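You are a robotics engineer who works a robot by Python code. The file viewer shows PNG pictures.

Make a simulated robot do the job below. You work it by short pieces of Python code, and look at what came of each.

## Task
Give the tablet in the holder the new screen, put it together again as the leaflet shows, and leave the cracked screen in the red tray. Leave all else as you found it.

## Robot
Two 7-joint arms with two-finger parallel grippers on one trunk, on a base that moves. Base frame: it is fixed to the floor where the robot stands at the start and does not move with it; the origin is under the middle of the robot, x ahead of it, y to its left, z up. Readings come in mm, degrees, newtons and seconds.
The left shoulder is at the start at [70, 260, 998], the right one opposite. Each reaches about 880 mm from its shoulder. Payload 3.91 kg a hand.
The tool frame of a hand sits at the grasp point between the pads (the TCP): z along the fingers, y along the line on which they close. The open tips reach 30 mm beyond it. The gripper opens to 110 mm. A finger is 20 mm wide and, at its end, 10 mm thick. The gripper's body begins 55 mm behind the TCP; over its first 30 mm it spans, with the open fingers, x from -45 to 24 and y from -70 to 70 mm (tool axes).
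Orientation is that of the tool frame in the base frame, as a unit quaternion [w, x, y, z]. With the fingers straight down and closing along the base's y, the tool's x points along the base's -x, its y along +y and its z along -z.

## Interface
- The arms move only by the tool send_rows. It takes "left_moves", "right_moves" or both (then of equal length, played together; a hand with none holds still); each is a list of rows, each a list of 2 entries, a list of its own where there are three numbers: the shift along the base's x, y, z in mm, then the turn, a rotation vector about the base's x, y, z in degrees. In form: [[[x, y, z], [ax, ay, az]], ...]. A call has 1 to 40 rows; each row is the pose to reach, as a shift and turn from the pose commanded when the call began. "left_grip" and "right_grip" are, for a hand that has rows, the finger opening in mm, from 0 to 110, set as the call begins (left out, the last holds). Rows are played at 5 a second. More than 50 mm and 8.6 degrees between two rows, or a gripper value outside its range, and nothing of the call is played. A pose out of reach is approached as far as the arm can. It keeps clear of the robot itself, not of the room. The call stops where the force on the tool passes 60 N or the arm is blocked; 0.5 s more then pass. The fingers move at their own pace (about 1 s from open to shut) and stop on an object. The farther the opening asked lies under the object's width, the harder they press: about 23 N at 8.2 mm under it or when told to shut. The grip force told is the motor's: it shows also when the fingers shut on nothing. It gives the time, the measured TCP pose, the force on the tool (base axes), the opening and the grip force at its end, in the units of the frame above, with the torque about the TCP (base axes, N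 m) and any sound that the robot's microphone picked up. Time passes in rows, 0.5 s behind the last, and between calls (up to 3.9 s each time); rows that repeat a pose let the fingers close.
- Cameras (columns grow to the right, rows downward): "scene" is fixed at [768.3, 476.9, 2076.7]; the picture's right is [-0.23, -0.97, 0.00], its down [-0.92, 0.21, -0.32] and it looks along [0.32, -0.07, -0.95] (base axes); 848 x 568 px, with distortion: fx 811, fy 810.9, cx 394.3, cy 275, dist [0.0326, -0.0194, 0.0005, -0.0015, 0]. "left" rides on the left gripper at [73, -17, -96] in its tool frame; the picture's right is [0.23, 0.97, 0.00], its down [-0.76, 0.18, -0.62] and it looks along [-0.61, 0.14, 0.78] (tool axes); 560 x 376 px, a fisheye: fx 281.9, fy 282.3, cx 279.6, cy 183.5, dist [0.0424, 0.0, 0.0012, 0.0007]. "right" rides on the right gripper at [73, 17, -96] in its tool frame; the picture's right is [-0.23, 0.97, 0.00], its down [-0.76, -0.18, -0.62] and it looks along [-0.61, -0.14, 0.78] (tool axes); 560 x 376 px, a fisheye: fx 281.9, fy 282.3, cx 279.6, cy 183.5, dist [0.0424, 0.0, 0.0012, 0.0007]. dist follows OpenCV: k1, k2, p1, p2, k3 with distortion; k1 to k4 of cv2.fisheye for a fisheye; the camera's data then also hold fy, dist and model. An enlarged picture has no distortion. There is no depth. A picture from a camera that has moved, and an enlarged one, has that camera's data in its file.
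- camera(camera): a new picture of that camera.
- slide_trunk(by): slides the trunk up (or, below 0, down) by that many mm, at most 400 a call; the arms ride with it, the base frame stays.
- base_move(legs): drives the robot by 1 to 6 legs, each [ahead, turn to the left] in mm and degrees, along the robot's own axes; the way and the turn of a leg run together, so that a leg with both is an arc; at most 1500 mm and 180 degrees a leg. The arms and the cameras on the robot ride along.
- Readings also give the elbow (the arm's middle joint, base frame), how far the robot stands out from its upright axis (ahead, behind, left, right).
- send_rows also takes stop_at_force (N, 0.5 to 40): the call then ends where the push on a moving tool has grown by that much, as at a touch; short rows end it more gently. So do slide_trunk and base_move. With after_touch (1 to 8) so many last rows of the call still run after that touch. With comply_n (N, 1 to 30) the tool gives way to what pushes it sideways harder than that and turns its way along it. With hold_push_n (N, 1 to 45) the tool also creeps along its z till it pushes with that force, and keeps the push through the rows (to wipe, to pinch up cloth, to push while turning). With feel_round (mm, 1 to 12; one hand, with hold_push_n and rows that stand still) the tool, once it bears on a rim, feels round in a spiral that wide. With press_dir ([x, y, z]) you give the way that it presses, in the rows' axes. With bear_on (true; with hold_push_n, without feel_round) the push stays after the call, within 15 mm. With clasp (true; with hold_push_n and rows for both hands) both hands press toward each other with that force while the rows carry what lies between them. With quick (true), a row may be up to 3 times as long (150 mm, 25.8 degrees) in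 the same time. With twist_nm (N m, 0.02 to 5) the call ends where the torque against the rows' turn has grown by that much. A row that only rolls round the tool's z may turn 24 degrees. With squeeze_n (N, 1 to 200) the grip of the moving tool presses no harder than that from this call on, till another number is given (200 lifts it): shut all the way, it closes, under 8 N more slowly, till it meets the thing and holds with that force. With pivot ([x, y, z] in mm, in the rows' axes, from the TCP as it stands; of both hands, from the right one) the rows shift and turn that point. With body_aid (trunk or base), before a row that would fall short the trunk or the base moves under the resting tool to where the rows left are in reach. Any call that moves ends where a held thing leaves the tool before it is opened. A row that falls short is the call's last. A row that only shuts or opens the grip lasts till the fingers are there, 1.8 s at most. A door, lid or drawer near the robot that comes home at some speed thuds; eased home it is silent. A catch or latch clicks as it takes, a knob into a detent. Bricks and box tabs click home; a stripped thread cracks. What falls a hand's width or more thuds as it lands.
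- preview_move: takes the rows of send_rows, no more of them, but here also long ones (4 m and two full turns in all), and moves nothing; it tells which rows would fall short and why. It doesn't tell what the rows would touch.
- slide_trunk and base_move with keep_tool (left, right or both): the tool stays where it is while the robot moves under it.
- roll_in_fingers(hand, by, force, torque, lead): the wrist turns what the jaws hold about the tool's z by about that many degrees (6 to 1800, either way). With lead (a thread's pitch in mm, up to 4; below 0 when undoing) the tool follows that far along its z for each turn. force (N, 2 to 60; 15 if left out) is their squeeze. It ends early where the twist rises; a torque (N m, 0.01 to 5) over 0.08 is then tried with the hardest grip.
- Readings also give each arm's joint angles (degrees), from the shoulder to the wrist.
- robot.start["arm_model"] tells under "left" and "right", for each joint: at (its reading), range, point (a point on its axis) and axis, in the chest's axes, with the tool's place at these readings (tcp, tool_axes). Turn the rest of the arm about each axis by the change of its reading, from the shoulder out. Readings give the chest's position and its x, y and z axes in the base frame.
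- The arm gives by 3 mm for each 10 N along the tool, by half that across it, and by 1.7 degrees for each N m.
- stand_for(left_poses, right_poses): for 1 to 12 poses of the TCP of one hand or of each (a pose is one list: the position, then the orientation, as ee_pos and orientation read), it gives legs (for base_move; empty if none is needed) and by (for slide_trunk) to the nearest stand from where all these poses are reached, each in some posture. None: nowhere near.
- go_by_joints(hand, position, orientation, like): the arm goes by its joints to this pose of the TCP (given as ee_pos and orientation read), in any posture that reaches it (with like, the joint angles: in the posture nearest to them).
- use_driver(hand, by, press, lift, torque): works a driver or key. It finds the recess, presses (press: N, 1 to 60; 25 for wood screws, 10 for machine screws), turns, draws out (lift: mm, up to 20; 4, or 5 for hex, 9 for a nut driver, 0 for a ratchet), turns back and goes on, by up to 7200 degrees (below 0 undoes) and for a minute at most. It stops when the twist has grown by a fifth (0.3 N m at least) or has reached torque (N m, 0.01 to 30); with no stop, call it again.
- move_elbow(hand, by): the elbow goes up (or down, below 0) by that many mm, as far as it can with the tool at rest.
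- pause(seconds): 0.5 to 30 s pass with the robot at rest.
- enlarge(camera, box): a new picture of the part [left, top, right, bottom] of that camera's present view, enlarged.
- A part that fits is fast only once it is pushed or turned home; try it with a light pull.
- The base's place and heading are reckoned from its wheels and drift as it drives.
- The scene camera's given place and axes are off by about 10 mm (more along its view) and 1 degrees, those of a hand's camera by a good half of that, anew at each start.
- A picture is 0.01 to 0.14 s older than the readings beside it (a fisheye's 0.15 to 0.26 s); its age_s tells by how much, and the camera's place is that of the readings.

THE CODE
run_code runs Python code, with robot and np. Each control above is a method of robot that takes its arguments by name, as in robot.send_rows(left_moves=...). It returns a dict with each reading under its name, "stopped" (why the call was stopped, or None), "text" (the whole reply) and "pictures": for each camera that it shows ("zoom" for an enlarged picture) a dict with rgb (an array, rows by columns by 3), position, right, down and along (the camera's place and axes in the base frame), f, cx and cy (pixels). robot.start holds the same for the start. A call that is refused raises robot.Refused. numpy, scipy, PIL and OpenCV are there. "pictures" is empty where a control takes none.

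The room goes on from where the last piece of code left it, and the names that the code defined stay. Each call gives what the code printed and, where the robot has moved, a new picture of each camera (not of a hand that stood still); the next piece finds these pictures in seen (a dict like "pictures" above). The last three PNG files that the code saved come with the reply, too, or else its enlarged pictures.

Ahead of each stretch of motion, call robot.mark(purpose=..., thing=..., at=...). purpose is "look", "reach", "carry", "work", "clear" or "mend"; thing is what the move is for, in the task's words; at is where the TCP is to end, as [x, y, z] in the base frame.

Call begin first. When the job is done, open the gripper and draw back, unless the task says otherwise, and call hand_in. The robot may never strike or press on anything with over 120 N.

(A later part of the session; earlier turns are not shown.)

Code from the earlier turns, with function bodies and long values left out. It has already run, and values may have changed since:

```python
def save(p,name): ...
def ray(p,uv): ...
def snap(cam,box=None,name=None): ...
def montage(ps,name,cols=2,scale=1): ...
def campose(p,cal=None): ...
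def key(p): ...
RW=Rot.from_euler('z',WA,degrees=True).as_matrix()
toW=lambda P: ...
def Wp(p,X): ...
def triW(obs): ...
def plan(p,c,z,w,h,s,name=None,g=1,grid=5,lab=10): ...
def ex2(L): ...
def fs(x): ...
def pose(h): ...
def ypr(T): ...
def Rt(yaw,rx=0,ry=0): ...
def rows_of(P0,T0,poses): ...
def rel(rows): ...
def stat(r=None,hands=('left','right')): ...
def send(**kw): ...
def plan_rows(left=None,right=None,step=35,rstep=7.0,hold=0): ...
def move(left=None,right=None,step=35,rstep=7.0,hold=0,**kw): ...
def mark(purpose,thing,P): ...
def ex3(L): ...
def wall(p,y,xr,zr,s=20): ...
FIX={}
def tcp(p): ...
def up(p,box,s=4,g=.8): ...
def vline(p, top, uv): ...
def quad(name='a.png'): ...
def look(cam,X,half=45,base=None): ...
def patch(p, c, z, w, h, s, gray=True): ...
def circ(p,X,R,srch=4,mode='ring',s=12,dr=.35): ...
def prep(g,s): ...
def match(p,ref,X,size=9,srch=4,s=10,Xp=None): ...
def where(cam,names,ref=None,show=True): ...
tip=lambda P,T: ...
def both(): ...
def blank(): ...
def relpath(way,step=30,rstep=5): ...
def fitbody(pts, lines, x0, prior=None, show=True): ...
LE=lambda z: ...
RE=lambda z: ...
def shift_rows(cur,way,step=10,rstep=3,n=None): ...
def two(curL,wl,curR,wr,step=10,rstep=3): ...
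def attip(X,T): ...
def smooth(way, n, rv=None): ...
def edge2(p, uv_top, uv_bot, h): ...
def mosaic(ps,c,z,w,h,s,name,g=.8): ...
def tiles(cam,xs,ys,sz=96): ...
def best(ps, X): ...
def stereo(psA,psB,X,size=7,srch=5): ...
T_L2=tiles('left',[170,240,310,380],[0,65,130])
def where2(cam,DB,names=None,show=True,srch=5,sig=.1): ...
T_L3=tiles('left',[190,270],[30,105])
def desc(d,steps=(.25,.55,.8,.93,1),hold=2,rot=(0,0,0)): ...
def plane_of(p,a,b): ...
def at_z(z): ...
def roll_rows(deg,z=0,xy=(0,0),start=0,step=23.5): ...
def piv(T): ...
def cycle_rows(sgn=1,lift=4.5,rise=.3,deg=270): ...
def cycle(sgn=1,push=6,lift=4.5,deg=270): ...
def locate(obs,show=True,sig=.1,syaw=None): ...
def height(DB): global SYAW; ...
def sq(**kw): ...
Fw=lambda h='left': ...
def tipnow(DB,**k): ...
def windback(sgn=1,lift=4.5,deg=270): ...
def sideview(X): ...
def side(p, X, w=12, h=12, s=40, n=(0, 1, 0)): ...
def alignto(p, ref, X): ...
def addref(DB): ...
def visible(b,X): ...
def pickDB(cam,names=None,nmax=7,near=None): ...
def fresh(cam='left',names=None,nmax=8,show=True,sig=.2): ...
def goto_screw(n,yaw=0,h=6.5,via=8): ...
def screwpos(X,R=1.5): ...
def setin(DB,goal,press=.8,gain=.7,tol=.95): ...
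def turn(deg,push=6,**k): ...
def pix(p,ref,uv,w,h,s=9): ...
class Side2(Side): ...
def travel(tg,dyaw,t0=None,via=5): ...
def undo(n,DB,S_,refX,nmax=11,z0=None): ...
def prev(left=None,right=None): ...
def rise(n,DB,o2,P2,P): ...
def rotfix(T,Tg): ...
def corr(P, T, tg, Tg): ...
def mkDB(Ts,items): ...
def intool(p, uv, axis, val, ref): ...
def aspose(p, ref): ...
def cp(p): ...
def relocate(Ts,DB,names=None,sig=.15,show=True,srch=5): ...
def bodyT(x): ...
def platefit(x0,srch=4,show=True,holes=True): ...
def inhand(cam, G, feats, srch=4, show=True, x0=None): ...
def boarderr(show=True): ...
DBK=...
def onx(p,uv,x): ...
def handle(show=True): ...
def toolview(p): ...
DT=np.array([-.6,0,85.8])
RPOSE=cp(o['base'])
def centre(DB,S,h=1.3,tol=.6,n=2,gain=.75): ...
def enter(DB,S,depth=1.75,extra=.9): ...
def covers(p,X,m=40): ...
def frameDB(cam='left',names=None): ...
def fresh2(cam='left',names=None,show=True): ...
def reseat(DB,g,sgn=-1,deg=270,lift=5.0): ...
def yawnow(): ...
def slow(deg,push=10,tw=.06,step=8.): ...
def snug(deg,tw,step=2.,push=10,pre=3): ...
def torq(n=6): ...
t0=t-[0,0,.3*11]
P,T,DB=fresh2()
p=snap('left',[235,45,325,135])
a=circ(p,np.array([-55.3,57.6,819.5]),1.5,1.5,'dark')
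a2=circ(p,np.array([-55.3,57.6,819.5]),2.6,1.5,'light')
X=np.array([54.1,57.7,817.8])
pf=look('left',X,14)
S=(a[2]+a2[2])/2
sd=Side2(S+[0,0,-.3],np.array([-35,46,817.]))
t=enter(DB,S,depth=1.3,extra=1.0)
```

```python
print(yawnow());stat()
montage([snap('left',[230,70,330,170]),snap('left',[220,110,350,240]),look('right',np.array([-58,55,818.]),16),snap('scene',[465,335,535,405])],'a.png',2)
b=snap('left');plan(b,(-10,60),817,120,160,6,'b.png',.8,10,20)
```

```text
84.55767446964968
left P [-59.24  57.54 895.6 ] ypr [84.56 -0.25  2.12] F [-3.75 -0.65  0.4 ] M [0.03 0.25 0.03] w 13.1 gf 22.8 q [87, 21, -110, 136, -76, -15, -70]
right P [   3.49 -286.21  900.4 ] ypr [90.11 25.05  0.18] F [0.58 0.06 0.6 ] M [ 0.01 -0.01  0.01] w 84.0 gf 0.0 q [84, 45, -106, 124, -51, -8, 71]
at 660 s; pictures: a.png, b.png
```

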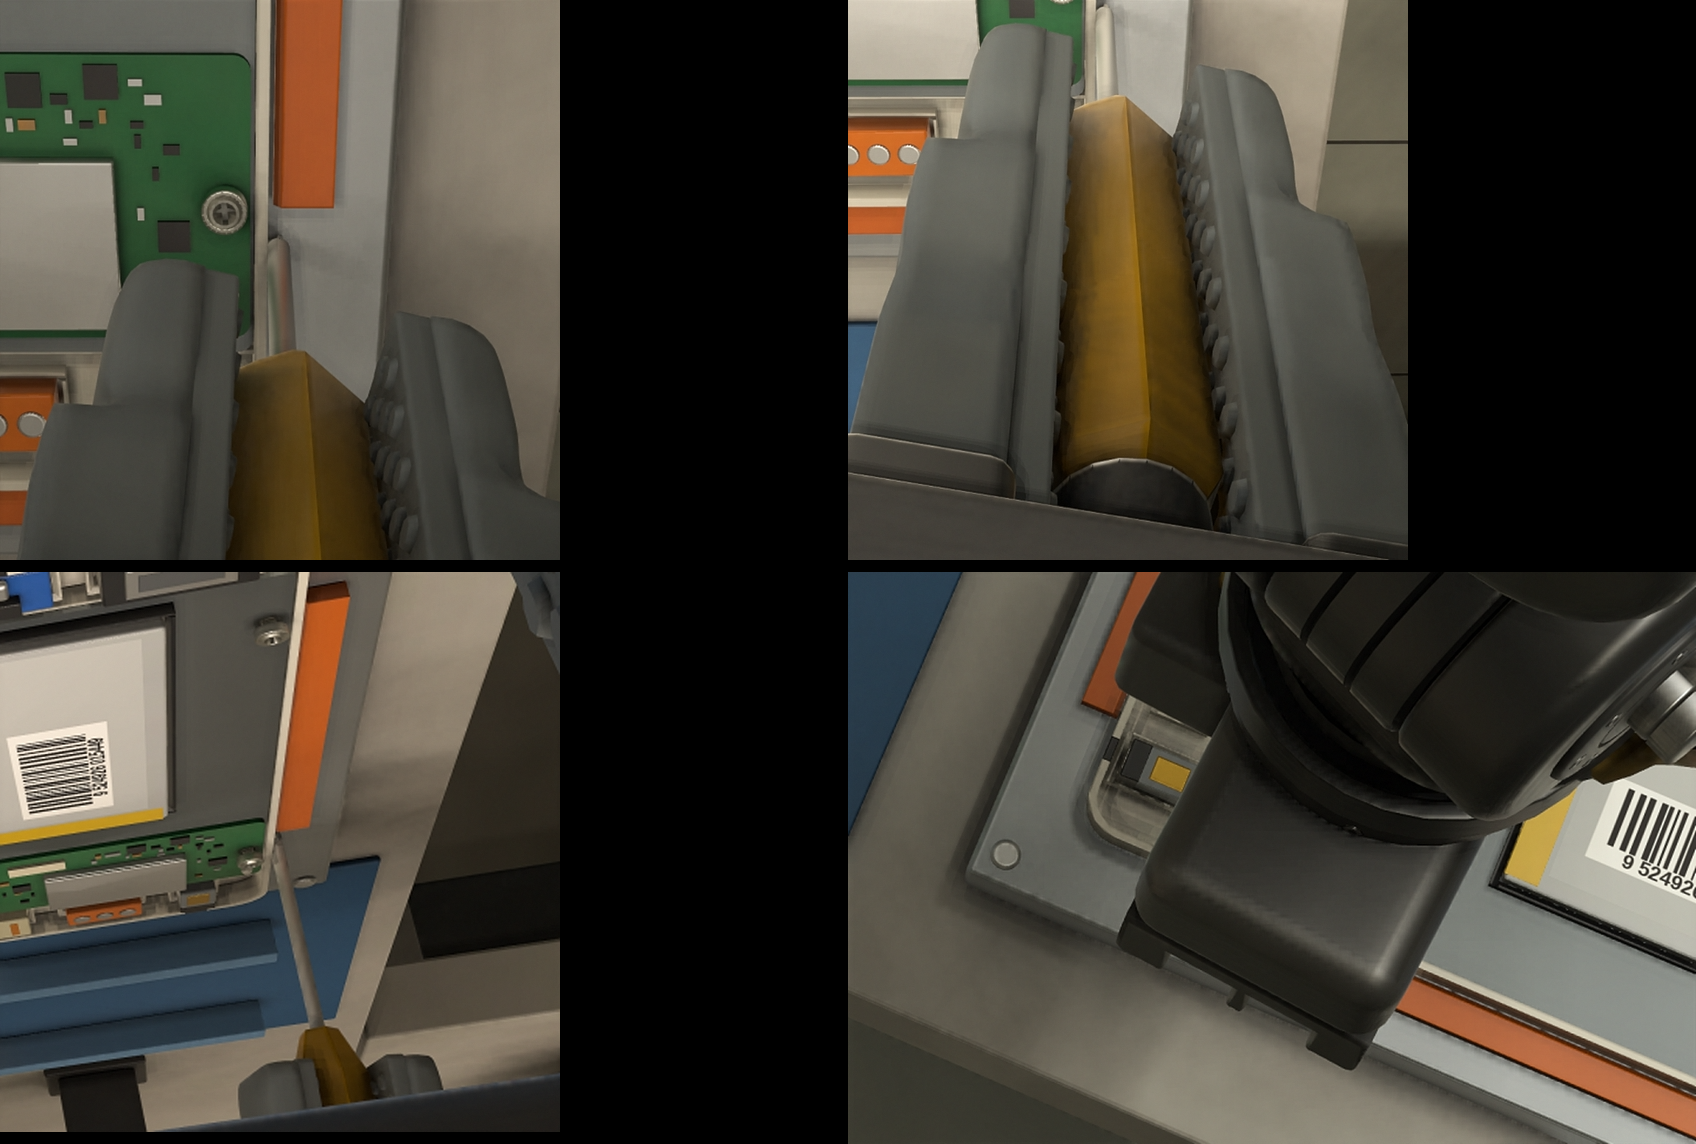

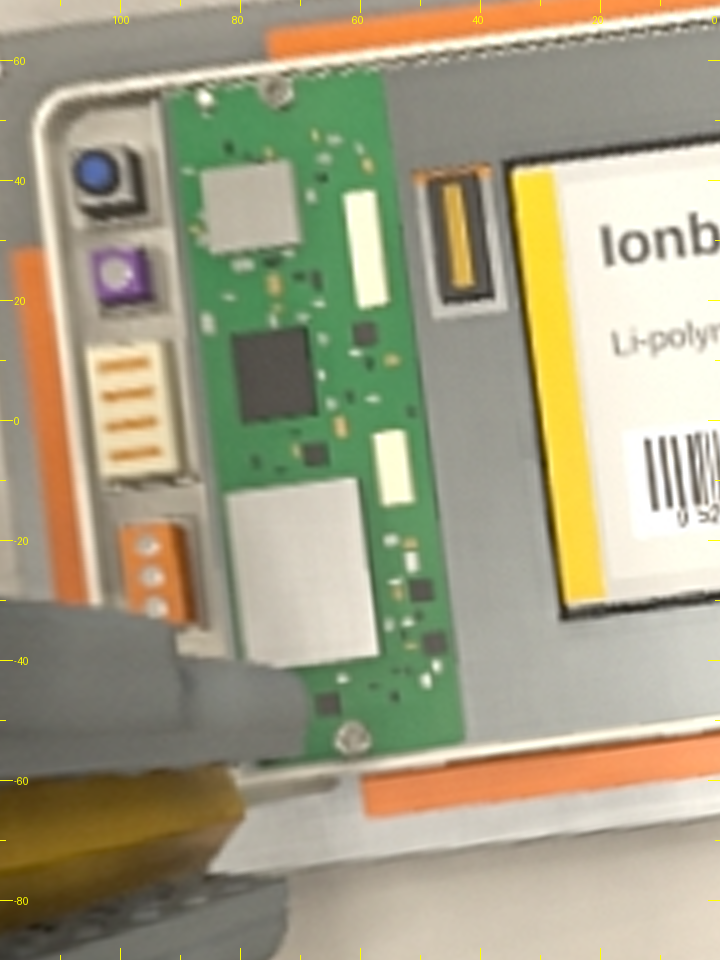

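```python
Pl,Tl=pose('left')
mark('mend','screwdriver, swung in the fingers: regrip in its stand',[-14,345,940])
send(left_moves=rel([[[-.7,0,1.5]],[[-1,0,6]],[[-1,0,14]],[[-1,0,22]],[[-1,0,26]]]))
r=move(left=[(np.array([-45,130,935.]),Rt(115)),(np.array([-16,320,938.]),Rt(178)),(np.array([-12,345,936.]),Rt(180),12)],hold=3,step=30,rstep=8.3)
P,T,o=where2('left',DBK)
pnew=look('left',P+T@np.array([-8,0,85.8]),25)
montage(handle()+[plan(toolview(pnew),(-6,0),-85.5,24,24,18,None,.6,1,5)],'a.png',3)
save(snap('scene',[320,225,385,305]),'b.png')
```

```text
t 661.1 stopped: None ["left joints allow a turn about the tool's z of: [100.0, -240.0]"]
left P [-58.83  58.33 923.  ] ypr [84.92 -0.24  1.45] F [-0.23  0.82  0.  ] M [ 0.01 -0.    0.01] w 13.0 gf 23.5 q [97, 19, -117, 140, -68, -12, -67]
t 664.8 stopped: None ["left joints allow a turn about the tool's z of: [130.0, -210.0]"]
left P [-13.52 342.33 935.6 ] ypr [179.68  -0.07   0.22] F [ 0.06 -0.58 -1.1 ] M [ 0.02 -0.01  0.02] w 13.0 gf 23.1 q [109, 72, -126, 125, -72, -5, -37]
left TCP [-13.5  341.84 933.7 ] ypr [179.75  -0.13   0.23] tip [-13.62 341.77 903.7 ] corr [ 0.06 -0.01  0.08 -0.84  0.25 -0.63] res [0.1  0.04 0.23 0.03 0.07]
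  ncc {'bR': 0.98, 'bL': 0.98, 'tR': 0.54, 'cam': 0.2, 'bFL': 0.89, 'brid': 0.87}
at 665 s; pictures: scene, left, a.png, b.png
```

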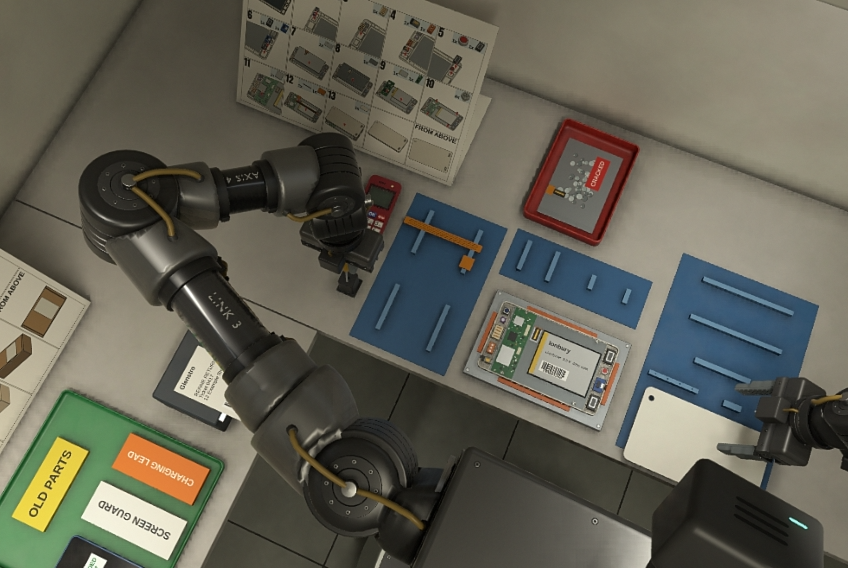

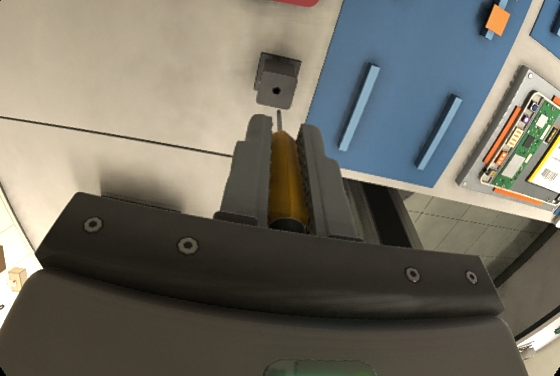

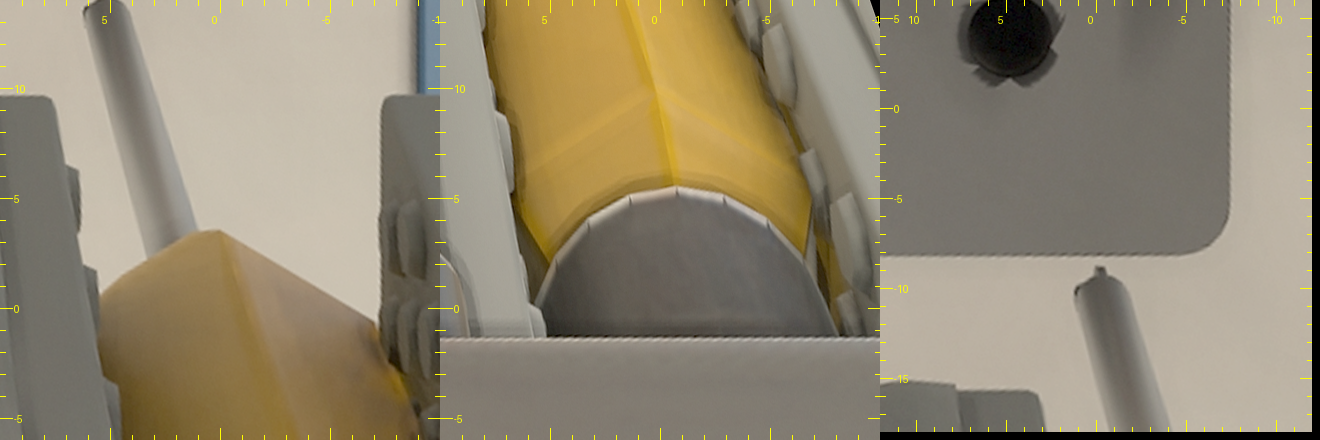

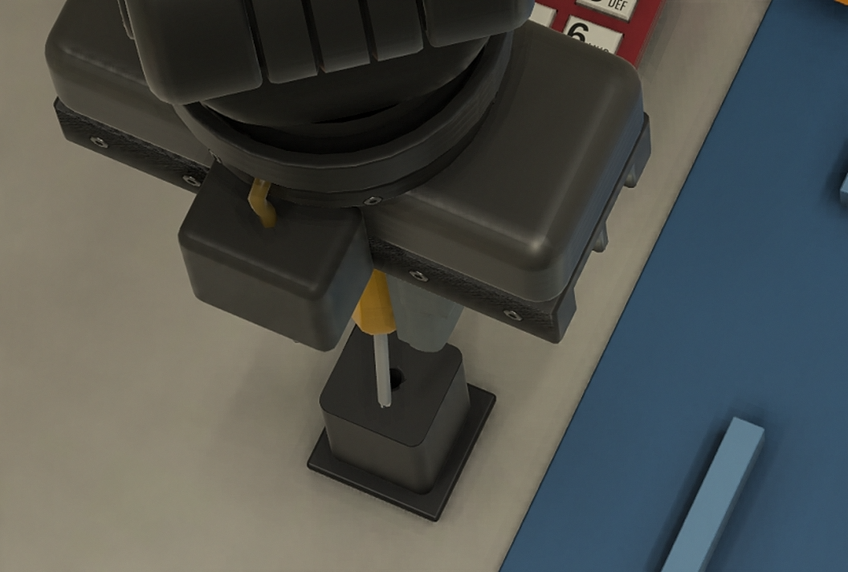

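```python
ps=snap('scene',[335,255,365,295]);pl=look('left',P+T@np.array([-8,0,70.]),22)
montage([up(ps,[230,150,620,560],2),up(pl,[130,90,430,500],2)],'a.png',2)
print(ps['rgb'].shape,Wp(ps,np.array([[-14.22,345.5,835.35],[-25.4,334,835.35],[-3,334,835.35]])),cp(ps)['position'],cp(pl)['position'])
```

```text
(572, 848, 3) [[392.4  334.62]
 [442.41 457.99]
 [524.66 287.69]] [-365.15   85.42 2089.48] [  55.57  359.66 1030.84]
at 665 s; pictures: a.png
```

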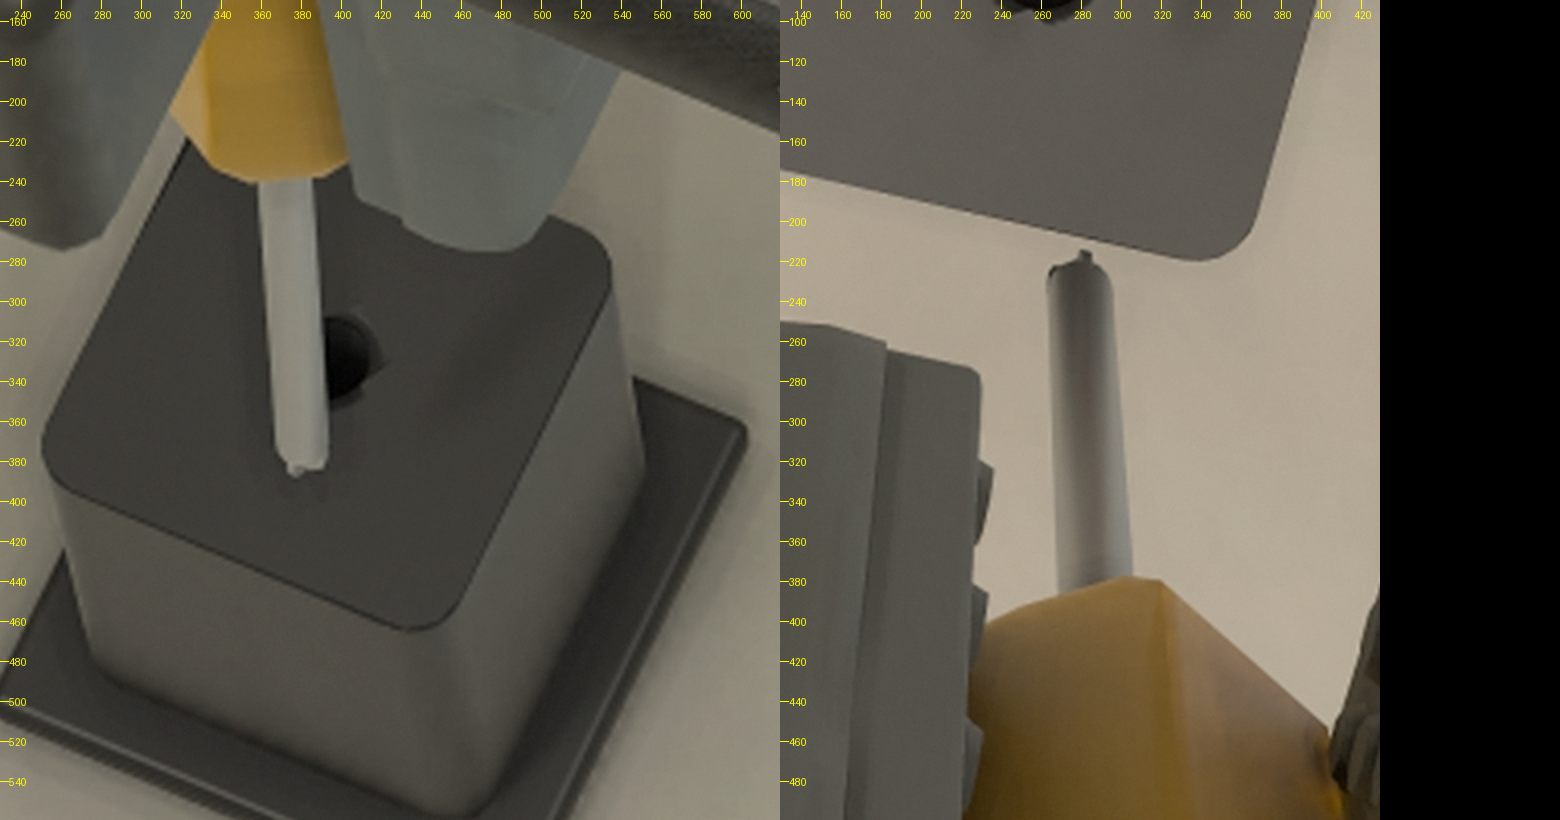

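```python
off=np.array([3.6,-6.6])
Xt,res=triW([(ps,np.array([381.3,379])-off),(pl,np.array([280.5,222]))]);print('tip',Xt,res,'in tool',T.T@(Xt-P))
def nrm(p,a,b):
    q=cp(p);n=np.cross(ray(q,np.array(a,float))[0],ray(q,np.array(b,float))[0]);return n/np.linalg.norm(n)
n1=nrm(ps,np.array([372,240])-off,np.array([380,372])-off);n2=nrm(pl,[286.5,382],[279,232])
ax=np.cross(n1,n2);ax*=-np.sign(ax[2])/np.linalg.norm(ax);print('axis',ax,'in tool',T.T@ax,np.degrees(np.arcsin((T.T@ax)[:2])),'angle between planes',np.degrees(np.arccos(abs(n1@n2))))
# with the axis held in the pads' plane (tool y = 0)
a2=np.cross(n1,T[:,1]);a2*=-np.sign(a2[2])/np.linalg.norm(a2);print(np.degrees(np.arcsin((T.T@a2)[:2])))
```

```text
tip [-23.73 341.68 847.57] [0.25, 0.25] in tool [-9.89 -0.   86.17]
axis [-0.14 -0.02 -0.99] in tool [-0.13  0.01  0.99] [-7.59  0.77] angle between planes 12.644256395660667
[-6.19  0.  ]
at 665 s; pictures: none, as the robot has not moved
```

```python
DTs=np.array([-9.9,0,86.2]);Tg=Rt(180,0,-6.2)
tg=np.array([-14.3,345.5,841]);d=(tg-Tg@DTs)-P;rv=rotfix(T,Tg);print(d,rv)
r=send(left_moves=rel([[d*[f,f,g],rv*f] for f,g in ((.3,.1),(.7,.4),(.95,.8),(1,1),(1,1),(1,1))]))
P,T,o=where2('left',DBK);print('tip',P+T@DTs)
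pt=snap('scene',[455,280,645,440]);plan(pt,(0,0),816,240,160,4.5,'b.png',.8,10,20)
montage([look('left',P+T@DTs,12),snap('scene',[335,255,365,295])],'a.png')
```

```text
[-0.27  3.66 -5.94] [ 0.12 -6.43  0.26]
t 666.1 stopped: None ["left joints allow a turn about the tool's z of: [130.0, -210.0]"]
left P [-13.01 345.69 928.2 ] ypr [-179.89    0.16   -6.34] F [ 0.58 -0.44  0.1 ] M [ 0.   -0.02 -0.02] w 13.0 gf 22.6 q [108, 76, -126, 128, -68, -13, -39]
left TCP [-12.7  346.49 925.88] ypr [-179.84    0.2    -6.33] tip [ -9.4  346.59 896.06] corr [ 0.   -0.03  0.03 -0.97  0.74 -1.4 ] res [0.09 0.08 0.24 0.03 0.07]
  ncc {'bR': 0.97, 'bL': 0.95, 'tR': 0.68, 'cam': 0.22, 'bFL': 0.9, 'brid': 0.88}
tip [-13.04 346.77 839.11]
at 666 s; pictures: scene, left, b.png, a.png
```

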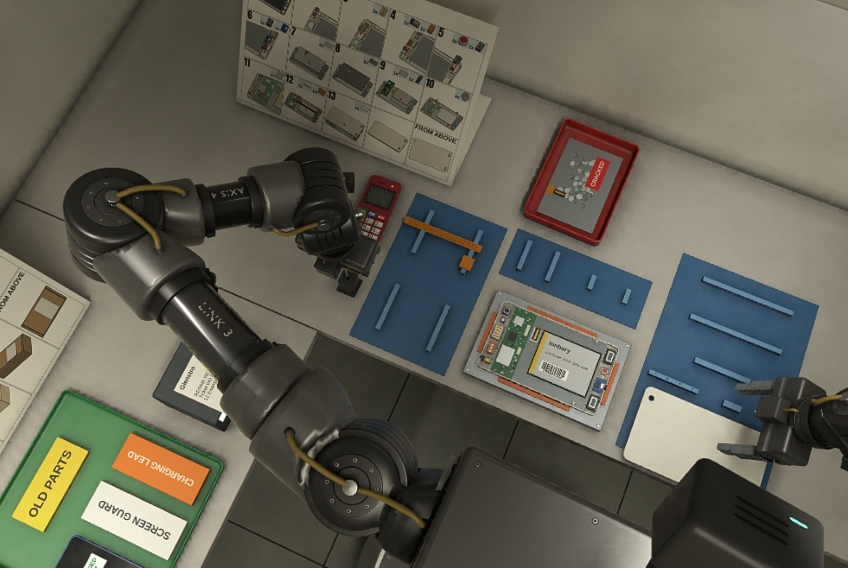

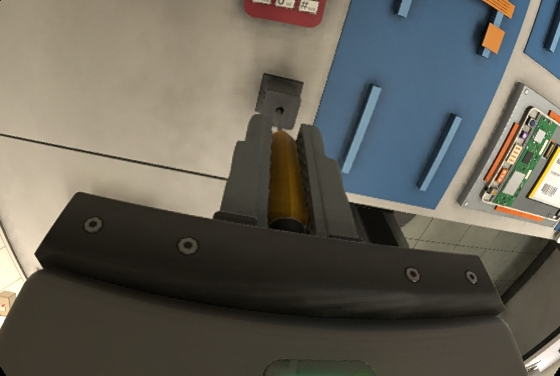

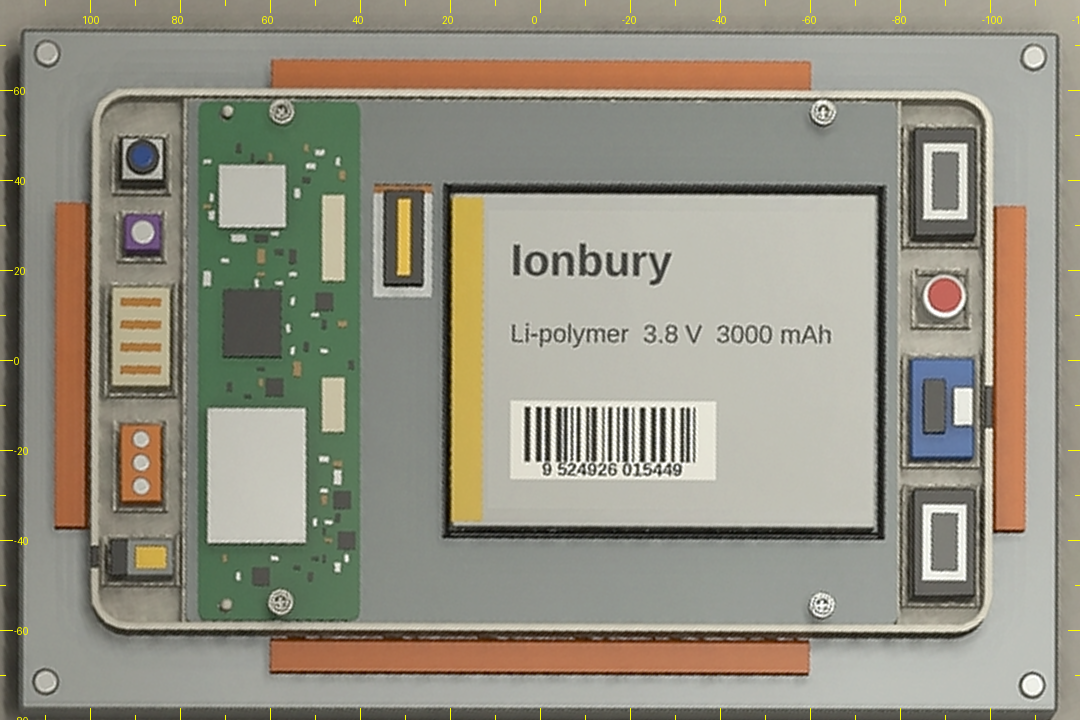

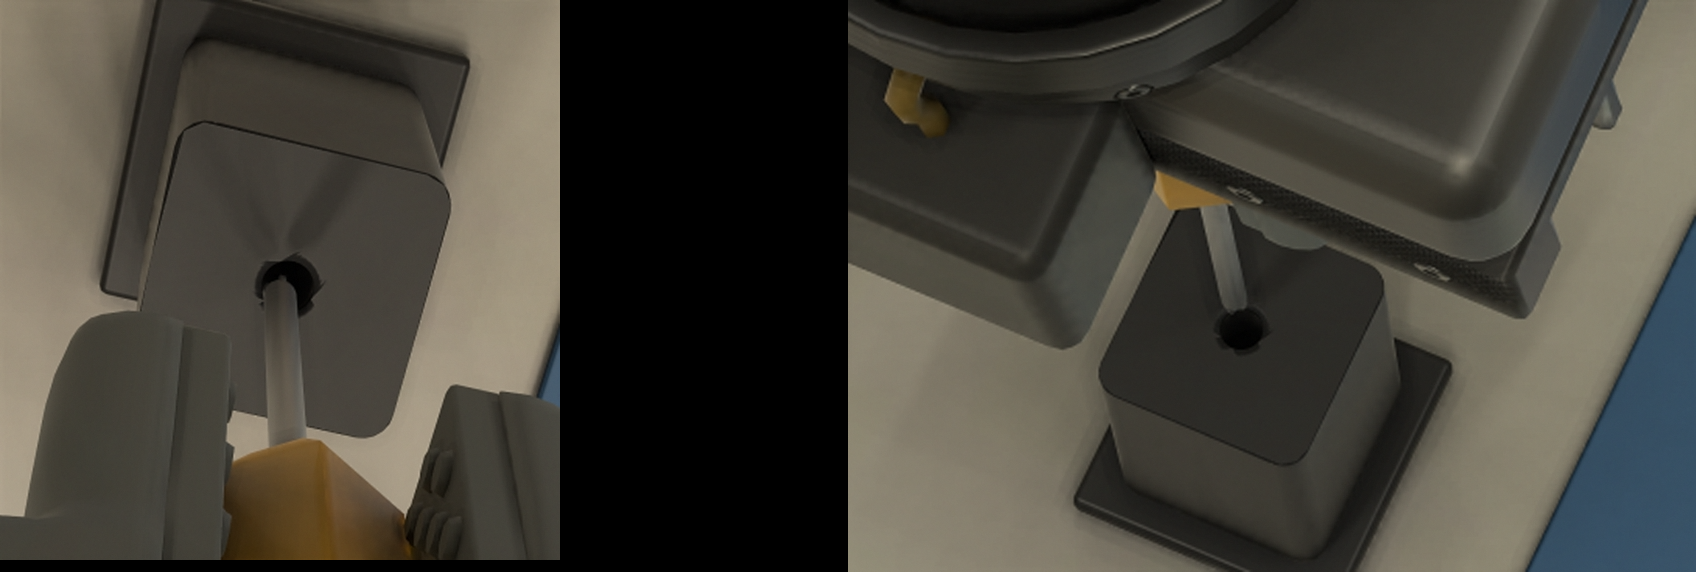

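```python
r=send(left_moves=rel([[[-.9*g,-.9*g,-z]] for z,g in ((.5,.8),(2,1),(6,1),(11,1),(16,1),(21,1),(26,1),(31,1),(35,1),(37.5,1),(39,1),(40,1))]),stop_at_force=4)
P,T,o=where2('left',DBK);print('tip',P+T@DTs)
if (P+T@DTs)[2]<801.5:
    ax=T@np.array([-.108,0,.994]);lean=np.degrees(np.arcsin(-ax[0]))
    d=np.array([-11.4,344.4,P[2]+.2])-P+[.55,0,0]
    send(left_moves=rel([[d*f,[.3*f,(2.5-lean)*f,0]] for f in (.4,.8,1,1)]))
    send(left_moves=rel([[[0,0,0]]]*2),left_grip=18)
    P,T,o=where2('left',DBK)
    Tg=Rt(180,.6,2.95);d=np.array([-11.0,343.9,885.2])-P;rv=rotfix(T,Tg)
    send(left_moves=rel([[d*f,rv*f] for f in (.25,.6,.9,1,1,1)]))
    P,T,o=where2('left',DBK)
    montage(handle(),'a.png',2)
```

```text
t 668.9 stopped: None ["left joints allow a turn about the tool's z of: [130.0, -210.0]"]
left P [-11.07 346.25 888.2 ] ypr [-179.89   -0.06   -6.05] F [-2.27 -1.3   0.8 ] M [-0.09  0.17  0.  ] w 13.0 gf 22.5 q [103, 74, -128, 125, -63, -16, -42]
left TCP [-12.35 346.49 887.11] ypr [-179.88    0.06   -6.07] tip [ -9.18 346.53 857.27] corr [ 0.01 -0.03  0.07 -0.38 -1.09  1.9 ] res [0.07 0.04 0.18 0.04]
  ncc {'bR': 0.98, 'bL': 0.98, 'tR': 0.86, 'brid': 0.91}
tip [-13.08 346.57 800.34]
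t 670.0 stopped: None ["left joints allow a turn about the tool's z of: [130.0, -210.0]"]
left P [-12.44 344.24 889.6 ] ypr [-180.      0.06   -4.21] F [ 0.5 -0.  -0.2] M [ 0.   -0.07  0.  ] w 13.0 gf 22.9 q [103, 73, -126, 124, -65, -14, -40]
t 671.0 stopped: None ["left joints allow a turn about the tool's z of: [130.0, -210.0]"]
left P [-12.63 342.99 888.8 ] ypr [-180.      0.24   -4.03] F [0.26 0.32 0.8 ] M [-0.02 -0.02  0.  ] w 18.3 gf 0.0 q [103, 73, -126, 124, -65, -14, -40]
left TCP [-12.39 344.31 886.36] ypr [-179.86    0.15   -3.99] tip [-10.3  344.39 856.44] corr [ 0.03 -0.02  0.08  0.38 -0.46  0.35] res [0.06 0.02 0.12 0.04]
  ncc {'bR': 0.98, 'bL': 0.99, 'tR': 0.94, 'brid': 0.92}
t 672.3 stopped: None ["left joints allow a turn about the tool's z of: [130.0, -210.0]"]
left P [-11.24 344.13 888.6 ] ypr [-179.96    0.99    2.86] F [ 0.49 -1.   -1.6 ] M [-0.02 -0.   -0.02] w 18.3 gf 0.0 q [102, 68, -126, 120, -68, -7, -39]
left TCP [-10.71 343.59 886.39] ypr [-179.88    0.91    2.9 ] tip [-12.23 344.07 856.43] corr [-0.04 -0.01 -0.03 -0.23 -0.27  0.14] res [0.07 0.07 0.04 0.03]
  ncc {'bR': 0.96, 'bL': 0.96, 'tR': 0.89, 'brid': 0.96}
at 672 s; pictures: scene, left, a.png
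```

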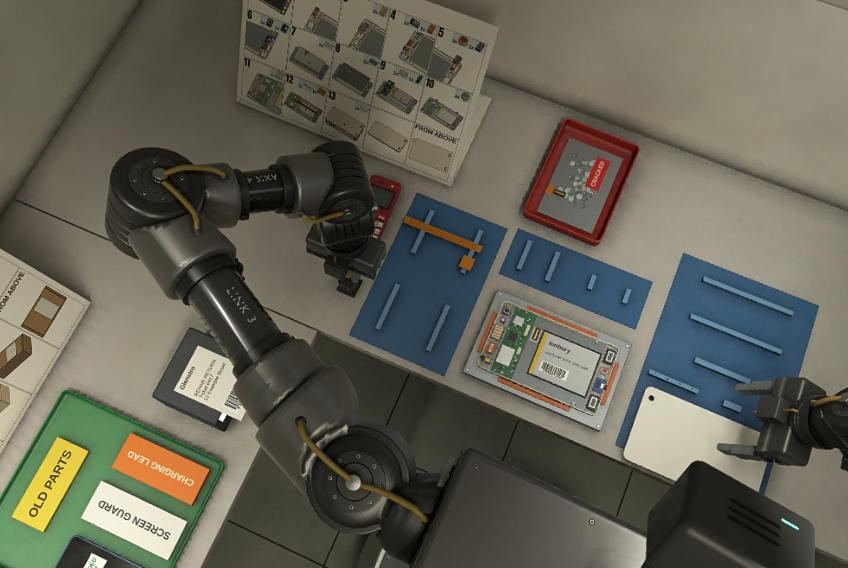

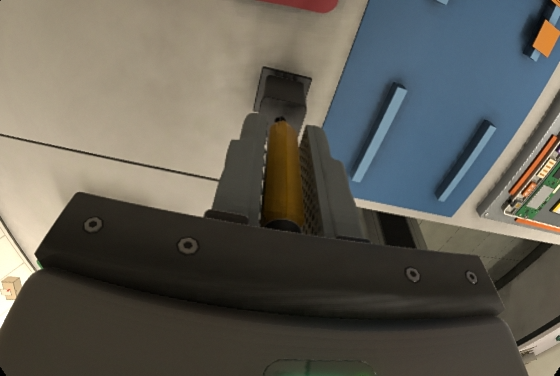

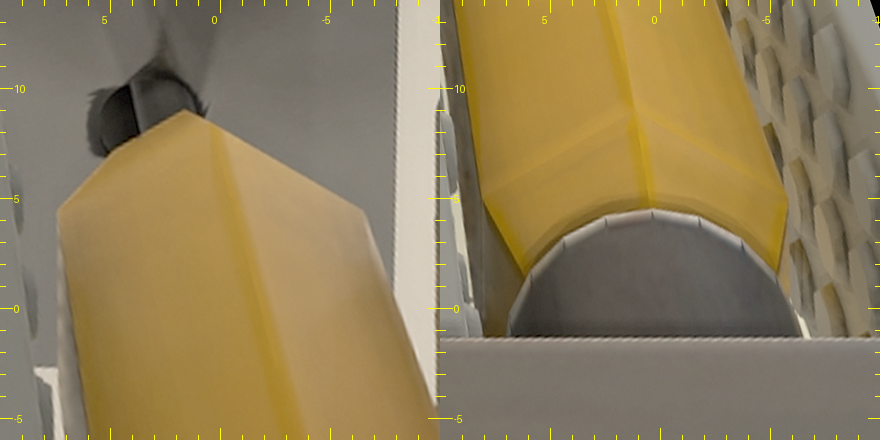

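```python
r=send(left_moves=rel([[[0,.3,0]]]*3),left_grip=0,squeeze_n=200)
P,T,o=where2('left',DBK)
Lz=(P[2]-800.15)/abs(T[2,2]);tipw=P+T@np.array([-.3,0,Lz]);print('tip',tipw,Lz)
rv=rotfix(T,Rt(180));dx=np.array([-14.22,345.5])-tipw[:2]
rows=rel([[[dx[0]*g*.8,dx[1]*g*.8,z],rv*g] for z,g in ((2,.3),(7,.7),(15,1),(26,1),(37,1),(45,1),(48,1),(48,1),(48,1))])
r=send(left_moves=rows,pivot=[float(v) for v in RW@(T@np.array([0,0,Lz]))])
P,T,o=where2('left',DBK)
pnew=look('left',P+T@np.array([0,0,Lz]),10)
montage(handle()+[plan(toolview(pnew),(0,0),-Lz,10,10,44,None,.6,1,5)],'a.png',3)
save(snap('scene',[335,255,365,295]),'b.png')
```

```text
t 673.5 stopped: None ["left joints allow a turn about the tool's z of: [130.0, -210.0]"]
left P [-10.92 344.37 888.4 ] ypr [-179.96    0.95    2.97] F [-2.06 -0.4  -0.1 ] M [-0.04  0.08  0.01] w 13.6 gf 22.8 q [102, 68, -126, 120, -68, -6, -39]
left TCP [-10.39 344.14 885.68] ypr [-179.88    0.84    3.06] tip [-11.99 344.58 855.72] corr [-0.02  0.01 -0.04 -0.1   0.19 -1.42] res [0.02 0.02 0.07 0.03]
  ncc {'bR': 0.97, 'bL': 0.96, 'tR': 0.9, 'brid': 0.96}
tip [-15.27 345.4  800.17] 85.65967617637533
t 675.4 stopped: None ["left joints allow a turn about the tool's z of: [130.0, -210.0]"]
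left P [-13.41 345.39 935.6 ] ypr [-179.85   -0.11   -0.04] F [ 0.1 -0.3 -0.6] M [ 0.04  0.   -0.01] w 13.6 gf 23.3 q [109, 73, -123, 126, -75, -4, -37]
left TCP [-14.05 345.98 933.27] ypr [-179.84   -0.18   -0.18] tip [-13.96 345.89 903.27] corr [ 0.04 -0.02  0.11 -0.6  -0.03 -0.46] res [0.12 0.03 0.22 0.03 0.07]
  ncc {'bR': 0.98, 'bL': 0.98, 'tR': 0.75, 'cam': 0.2, 'bFL': 0.9, 'brid': 0.88}
at 675 s; pictures: scene, left, a.png, b.png
```

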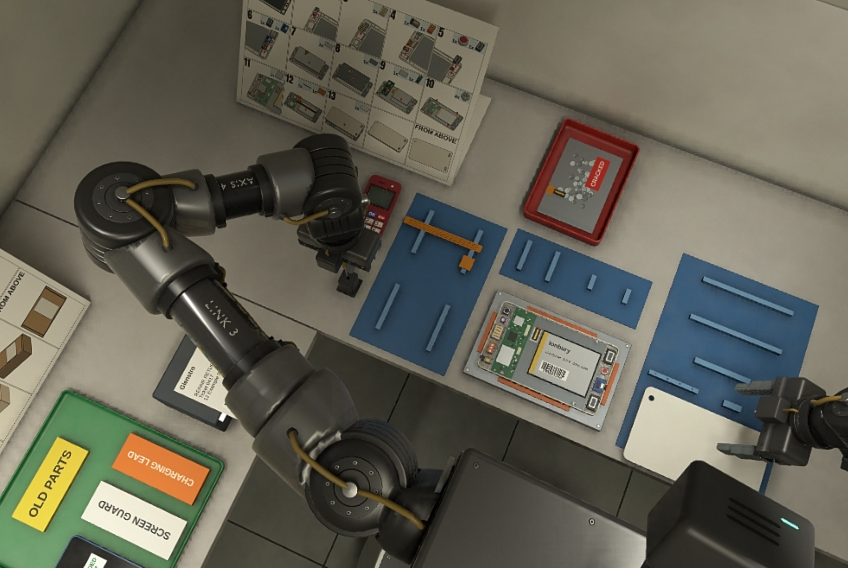

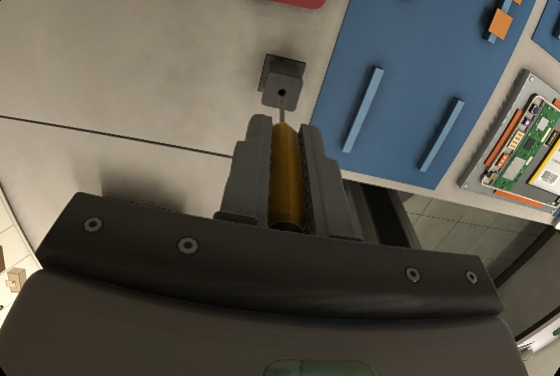

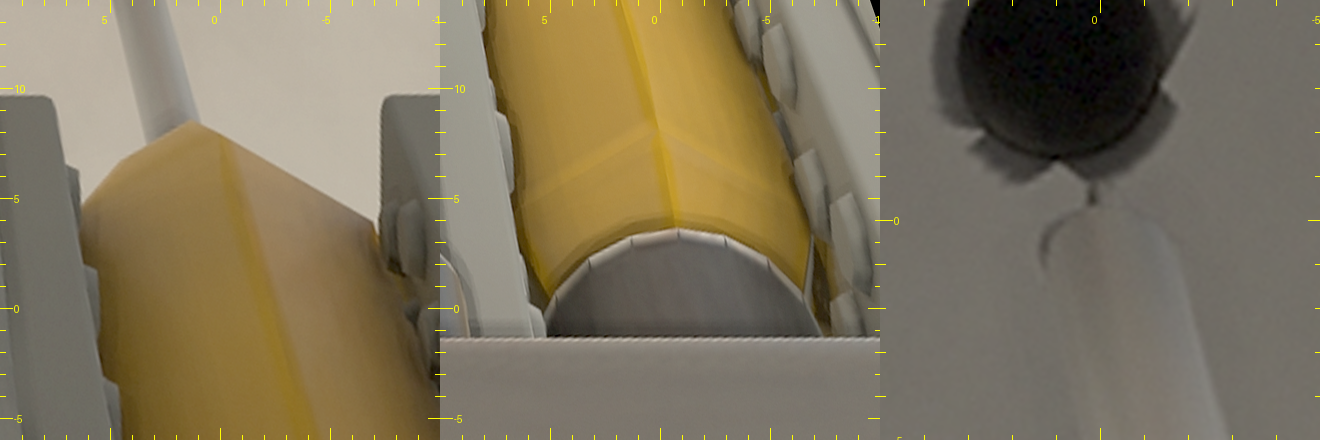

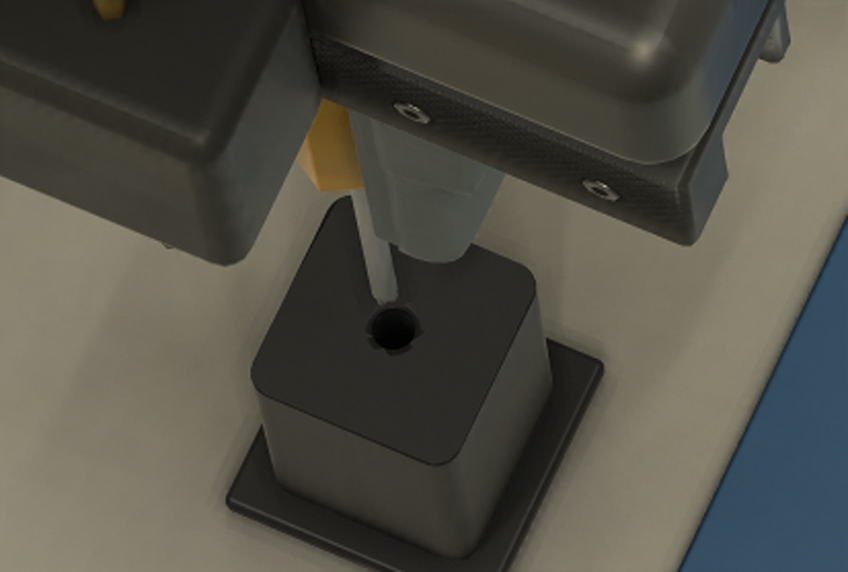

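```python
DT=np.array([.15,-.1,85.7])
HREF=toolview(snap('left',[255,190,325,245]));HREF2=toolview(snap('left',[255,105,315,150]))
def swing(show=True):
    q=toolview(snap('left',[255,190,325,245]));X=np.array([3.3,-.7,32.7]);u,c,Y=match(q,HREF,X,(7,5),2.5)
    if show:print('  cap moved',(Y-X)[:2],round(c,2))
    return (Y-X)[0],c
t0=P+T@DT;tg=np.array([-55.15,57.5,823.5]);d=tg-t0
mark('reach','near left screw',tg+[0,0,85.7])
rows=smooth([([-4,-30,2],[0,0,9]),(d*[.93,.93,0]+[0,0,-10],[0,0,91]),(d,[0,0,96],1.6)],17)
r=send(left_moves=rows+[rows[-1]]*3,pivot=piv(T));swing()
P,T,DB=fresh2();print('tip',P+T@DT,yawnow())
def findscrew(X):
    p=snap('left',[235,45,325,135]);a=circ(p,np.array(X,float),1.5,1.8,'dark');a2=circ(p,np.array(X,float),2.6,1.8,'light');print('screw',a[1:],a2[1:]);return (a[2]+a2[2])/2,p
S,p=findscrew([-55.2,57.6,819.5])
FIX[key(snap('right'))]=(np.eye(3),RPOSE['position']-toW(campose(snap('right'))[1]))
montage([plan(p,S[:2],S[2],12,12,36,None,.8,1,5),side(look('right',S,10),S+[0,0,2],12,12,36)],'a.png')
```

```text
t 679.5 stopped: None ["left joints allow a turn about the tool's z of: [290.0, -40.0]"]
left P [-56.07  56.27 913.3 ] ypr [-84.27   0.15   0.06] F [-0.33  0.62 -0.7 ] M [-0.01  0.02  0.03] w 13.6 gf 23.1 q [97, 18, -118, 139, -68, -15, 124]
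  cap moved [0.02 0.01] 0.95
left TCP [-56.6   56.3  910.98] ypr [-84.17   0.16   0.01] tip [-56.6   56.39 880.98] corr [-0.01  0.04  0.12 -2.2  -0.99  0.78] res [0.34 0.28 0.61 0.18 0.27]
  ncc {'purple': 0.95, 'cam': 0.87, 'sim': 0.95, 'dots': 0.78, 'yellow': 0.76}
tip [-56.73  56.68 825.28] 275.7334304138929
screw (0.7147531509399414, array([-55.38,  57.93, 819.5 ])) (0.7648523449897766, array([-55.44,  58.1 , 819.5 ]))
at 680 s; pictures: scene, left, a.png
```

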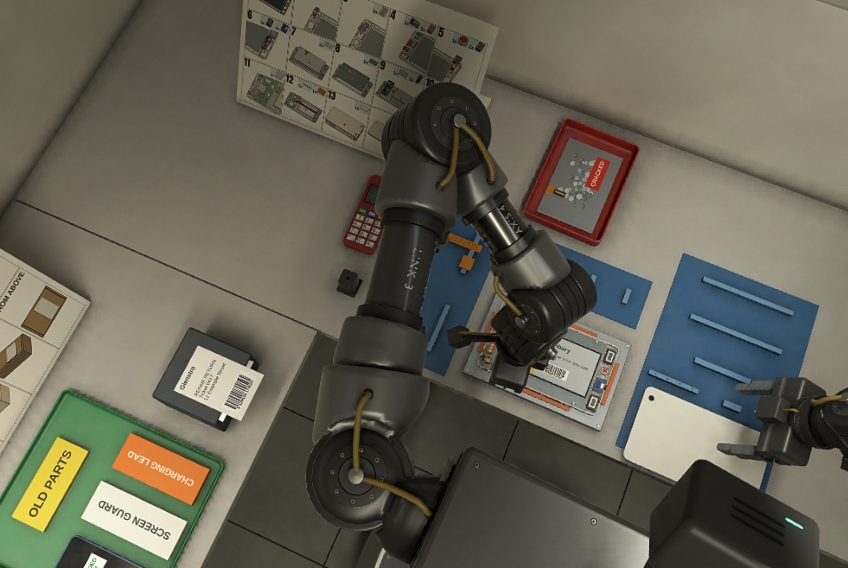

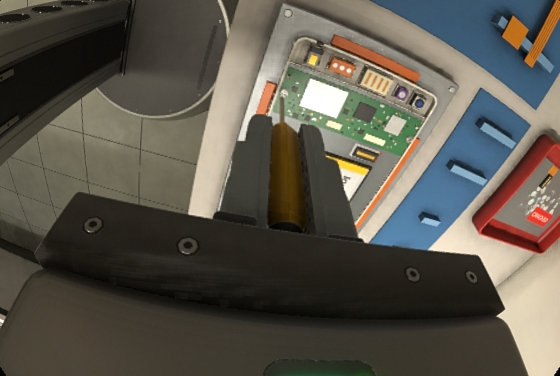

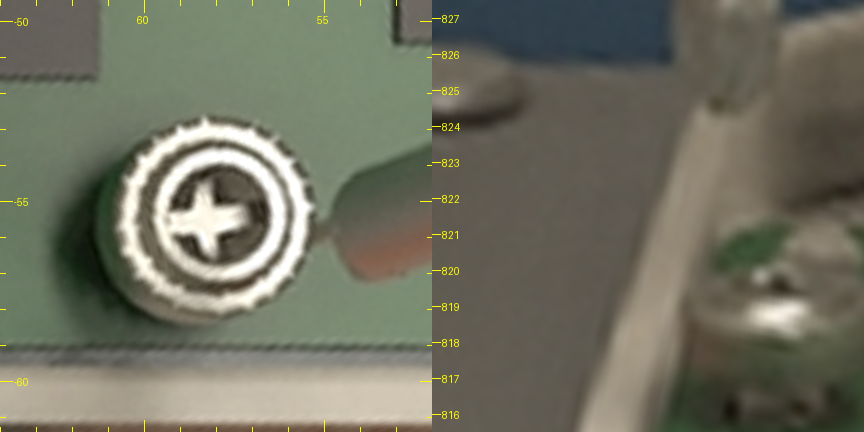

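```python
S=S+[0,-.15,.4];S_NL=S.copy()
mark('work','drive the near left screw in',S+[0,0,84])
sd=Side2(S+[0,0,-.7],np.array([-35,46,817.]))
centre(DB,S,h=1.4,tol=.75);t=enter(DB,S,depth=1.3,extra=1.0);sd.step();swing()
FIX[key(snap('right'))]=(np.eye(3),RPOSE['position']-toW(campose(snap('right'))[1]))
montage([snap('left',[262,72,302,112]),side(look('right',S,10),S+[0,0,1],14,14,36)],'a.png')
```

```text
tip-screw [-1.56 -0.97  5.74]
  tip-screw [-0.32 -0.63  0.97]
  in: tip-screw [-0.11  0.48 -1.12] F [-0.82 -0.23  4.3 ]
  rise -0.01 total -0.01 (0.97)
  cap moved [0.02 0.01] 0.95
at 681 s; pictures: scene, left, a.png
```

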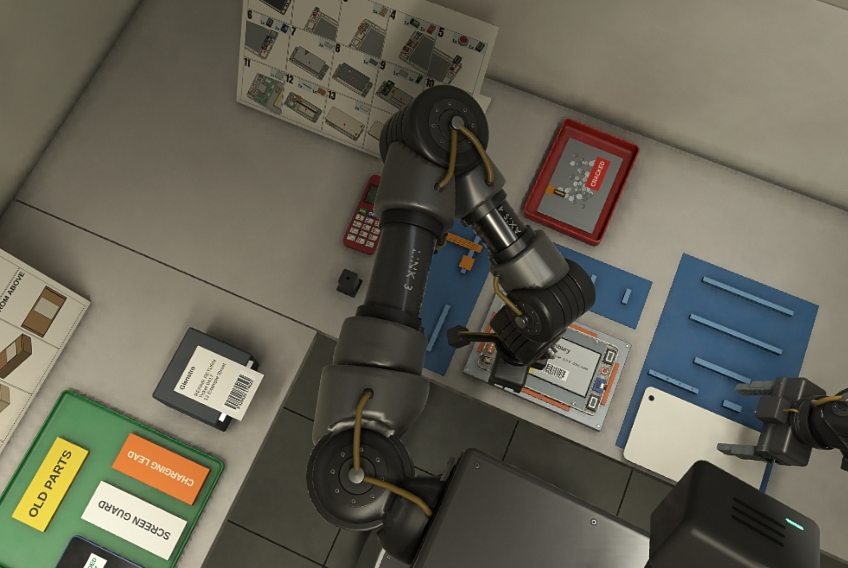

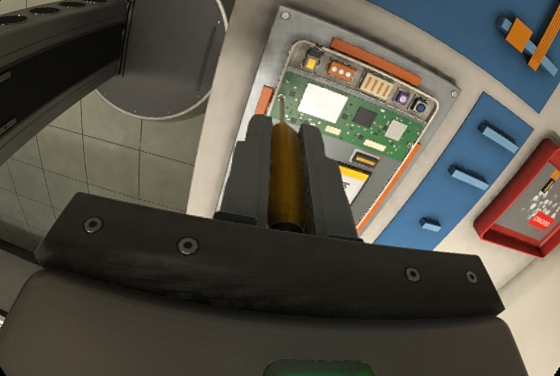

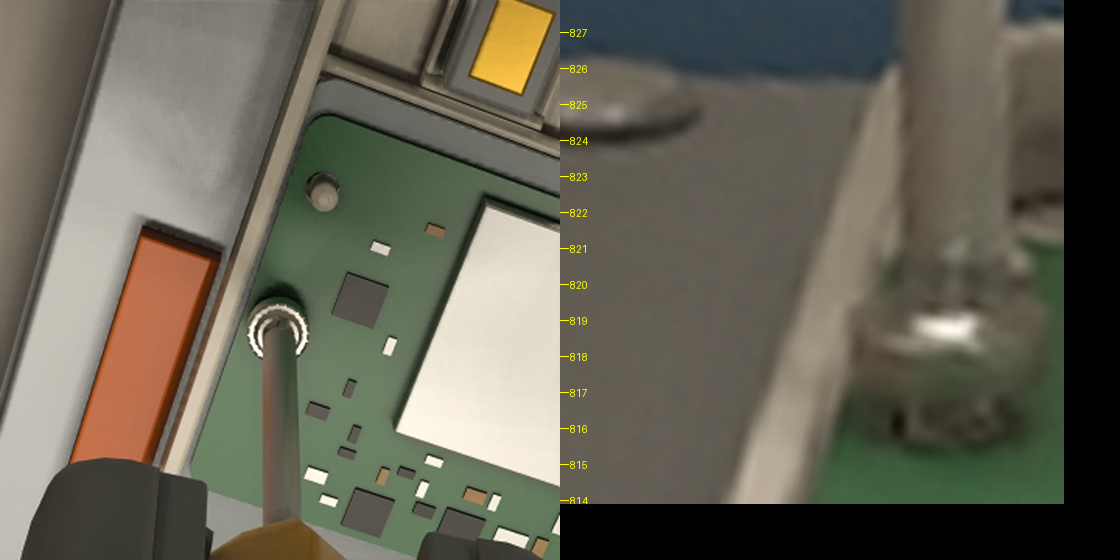

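```python
def strokes(DB,g,sd,n,first=True):
    for k in range(n):
        if k or not first:
            t=reseat(DB,g);sw,c=swing(False)
            if np.hypot(*(t-g)[:2])>1.0 or abs(sw)>.3 or c<.7: print('CHECK',t-g,sw,c);return False
        r=turn(-270,6,twist_nm=.08);dz=sd.step();g[2]+=max(-.4,min(dz,0))
        if r['stopped'] or not -.6<dz<-.15: print('CHECK');return False
    return True
g=S+[0,.2,-1.3]
ok=strokes(DB,g,sd,5);swing()
montage(sd.ims,'a.png',6)
```

```text
| F [ 0.64 -0.03  6.3 ] Mz 0.0 t 684.6  rise -0.37 total -0.38 (0.91)
  off [-0.68 -1.72  4.29] -> [ 0.04 -0.04  0.26] Fz 5.3 | F [0.03 0.64 5.9 ] Mz 0.01 t 692.1  rise -0.27 total -0.65 (0.98)
  off [-0.58  0.22  4.03] -> [-0.26  0.31  0.19] Fz 7.0 | F [-0.82  0.27  6.7 ] Mz 0.03 t 699.8  rise -0.27 total -0.92 (0.98)
  off [-0.56 -0.08  4.04] -> [-0.26  0.22  0.73] Fz 4.3 | F [-1.1   0.31  7.3 ] Mz 0.0 t 707.5  rise -0.24 total -1.16 (0.98)
  off [-0.39  0.7   2.47] -> [-0.45  0.41  1.24] Fz -0.1 | F [-0.62 -0.33  5.6 ] Mz 0.01 t 715.2  rise -0.26 total -1.41 (0.99)
  cap moved [ 0.04 -0.  ] 0.92
at 715 s; pictures: scene, left, a.png
```

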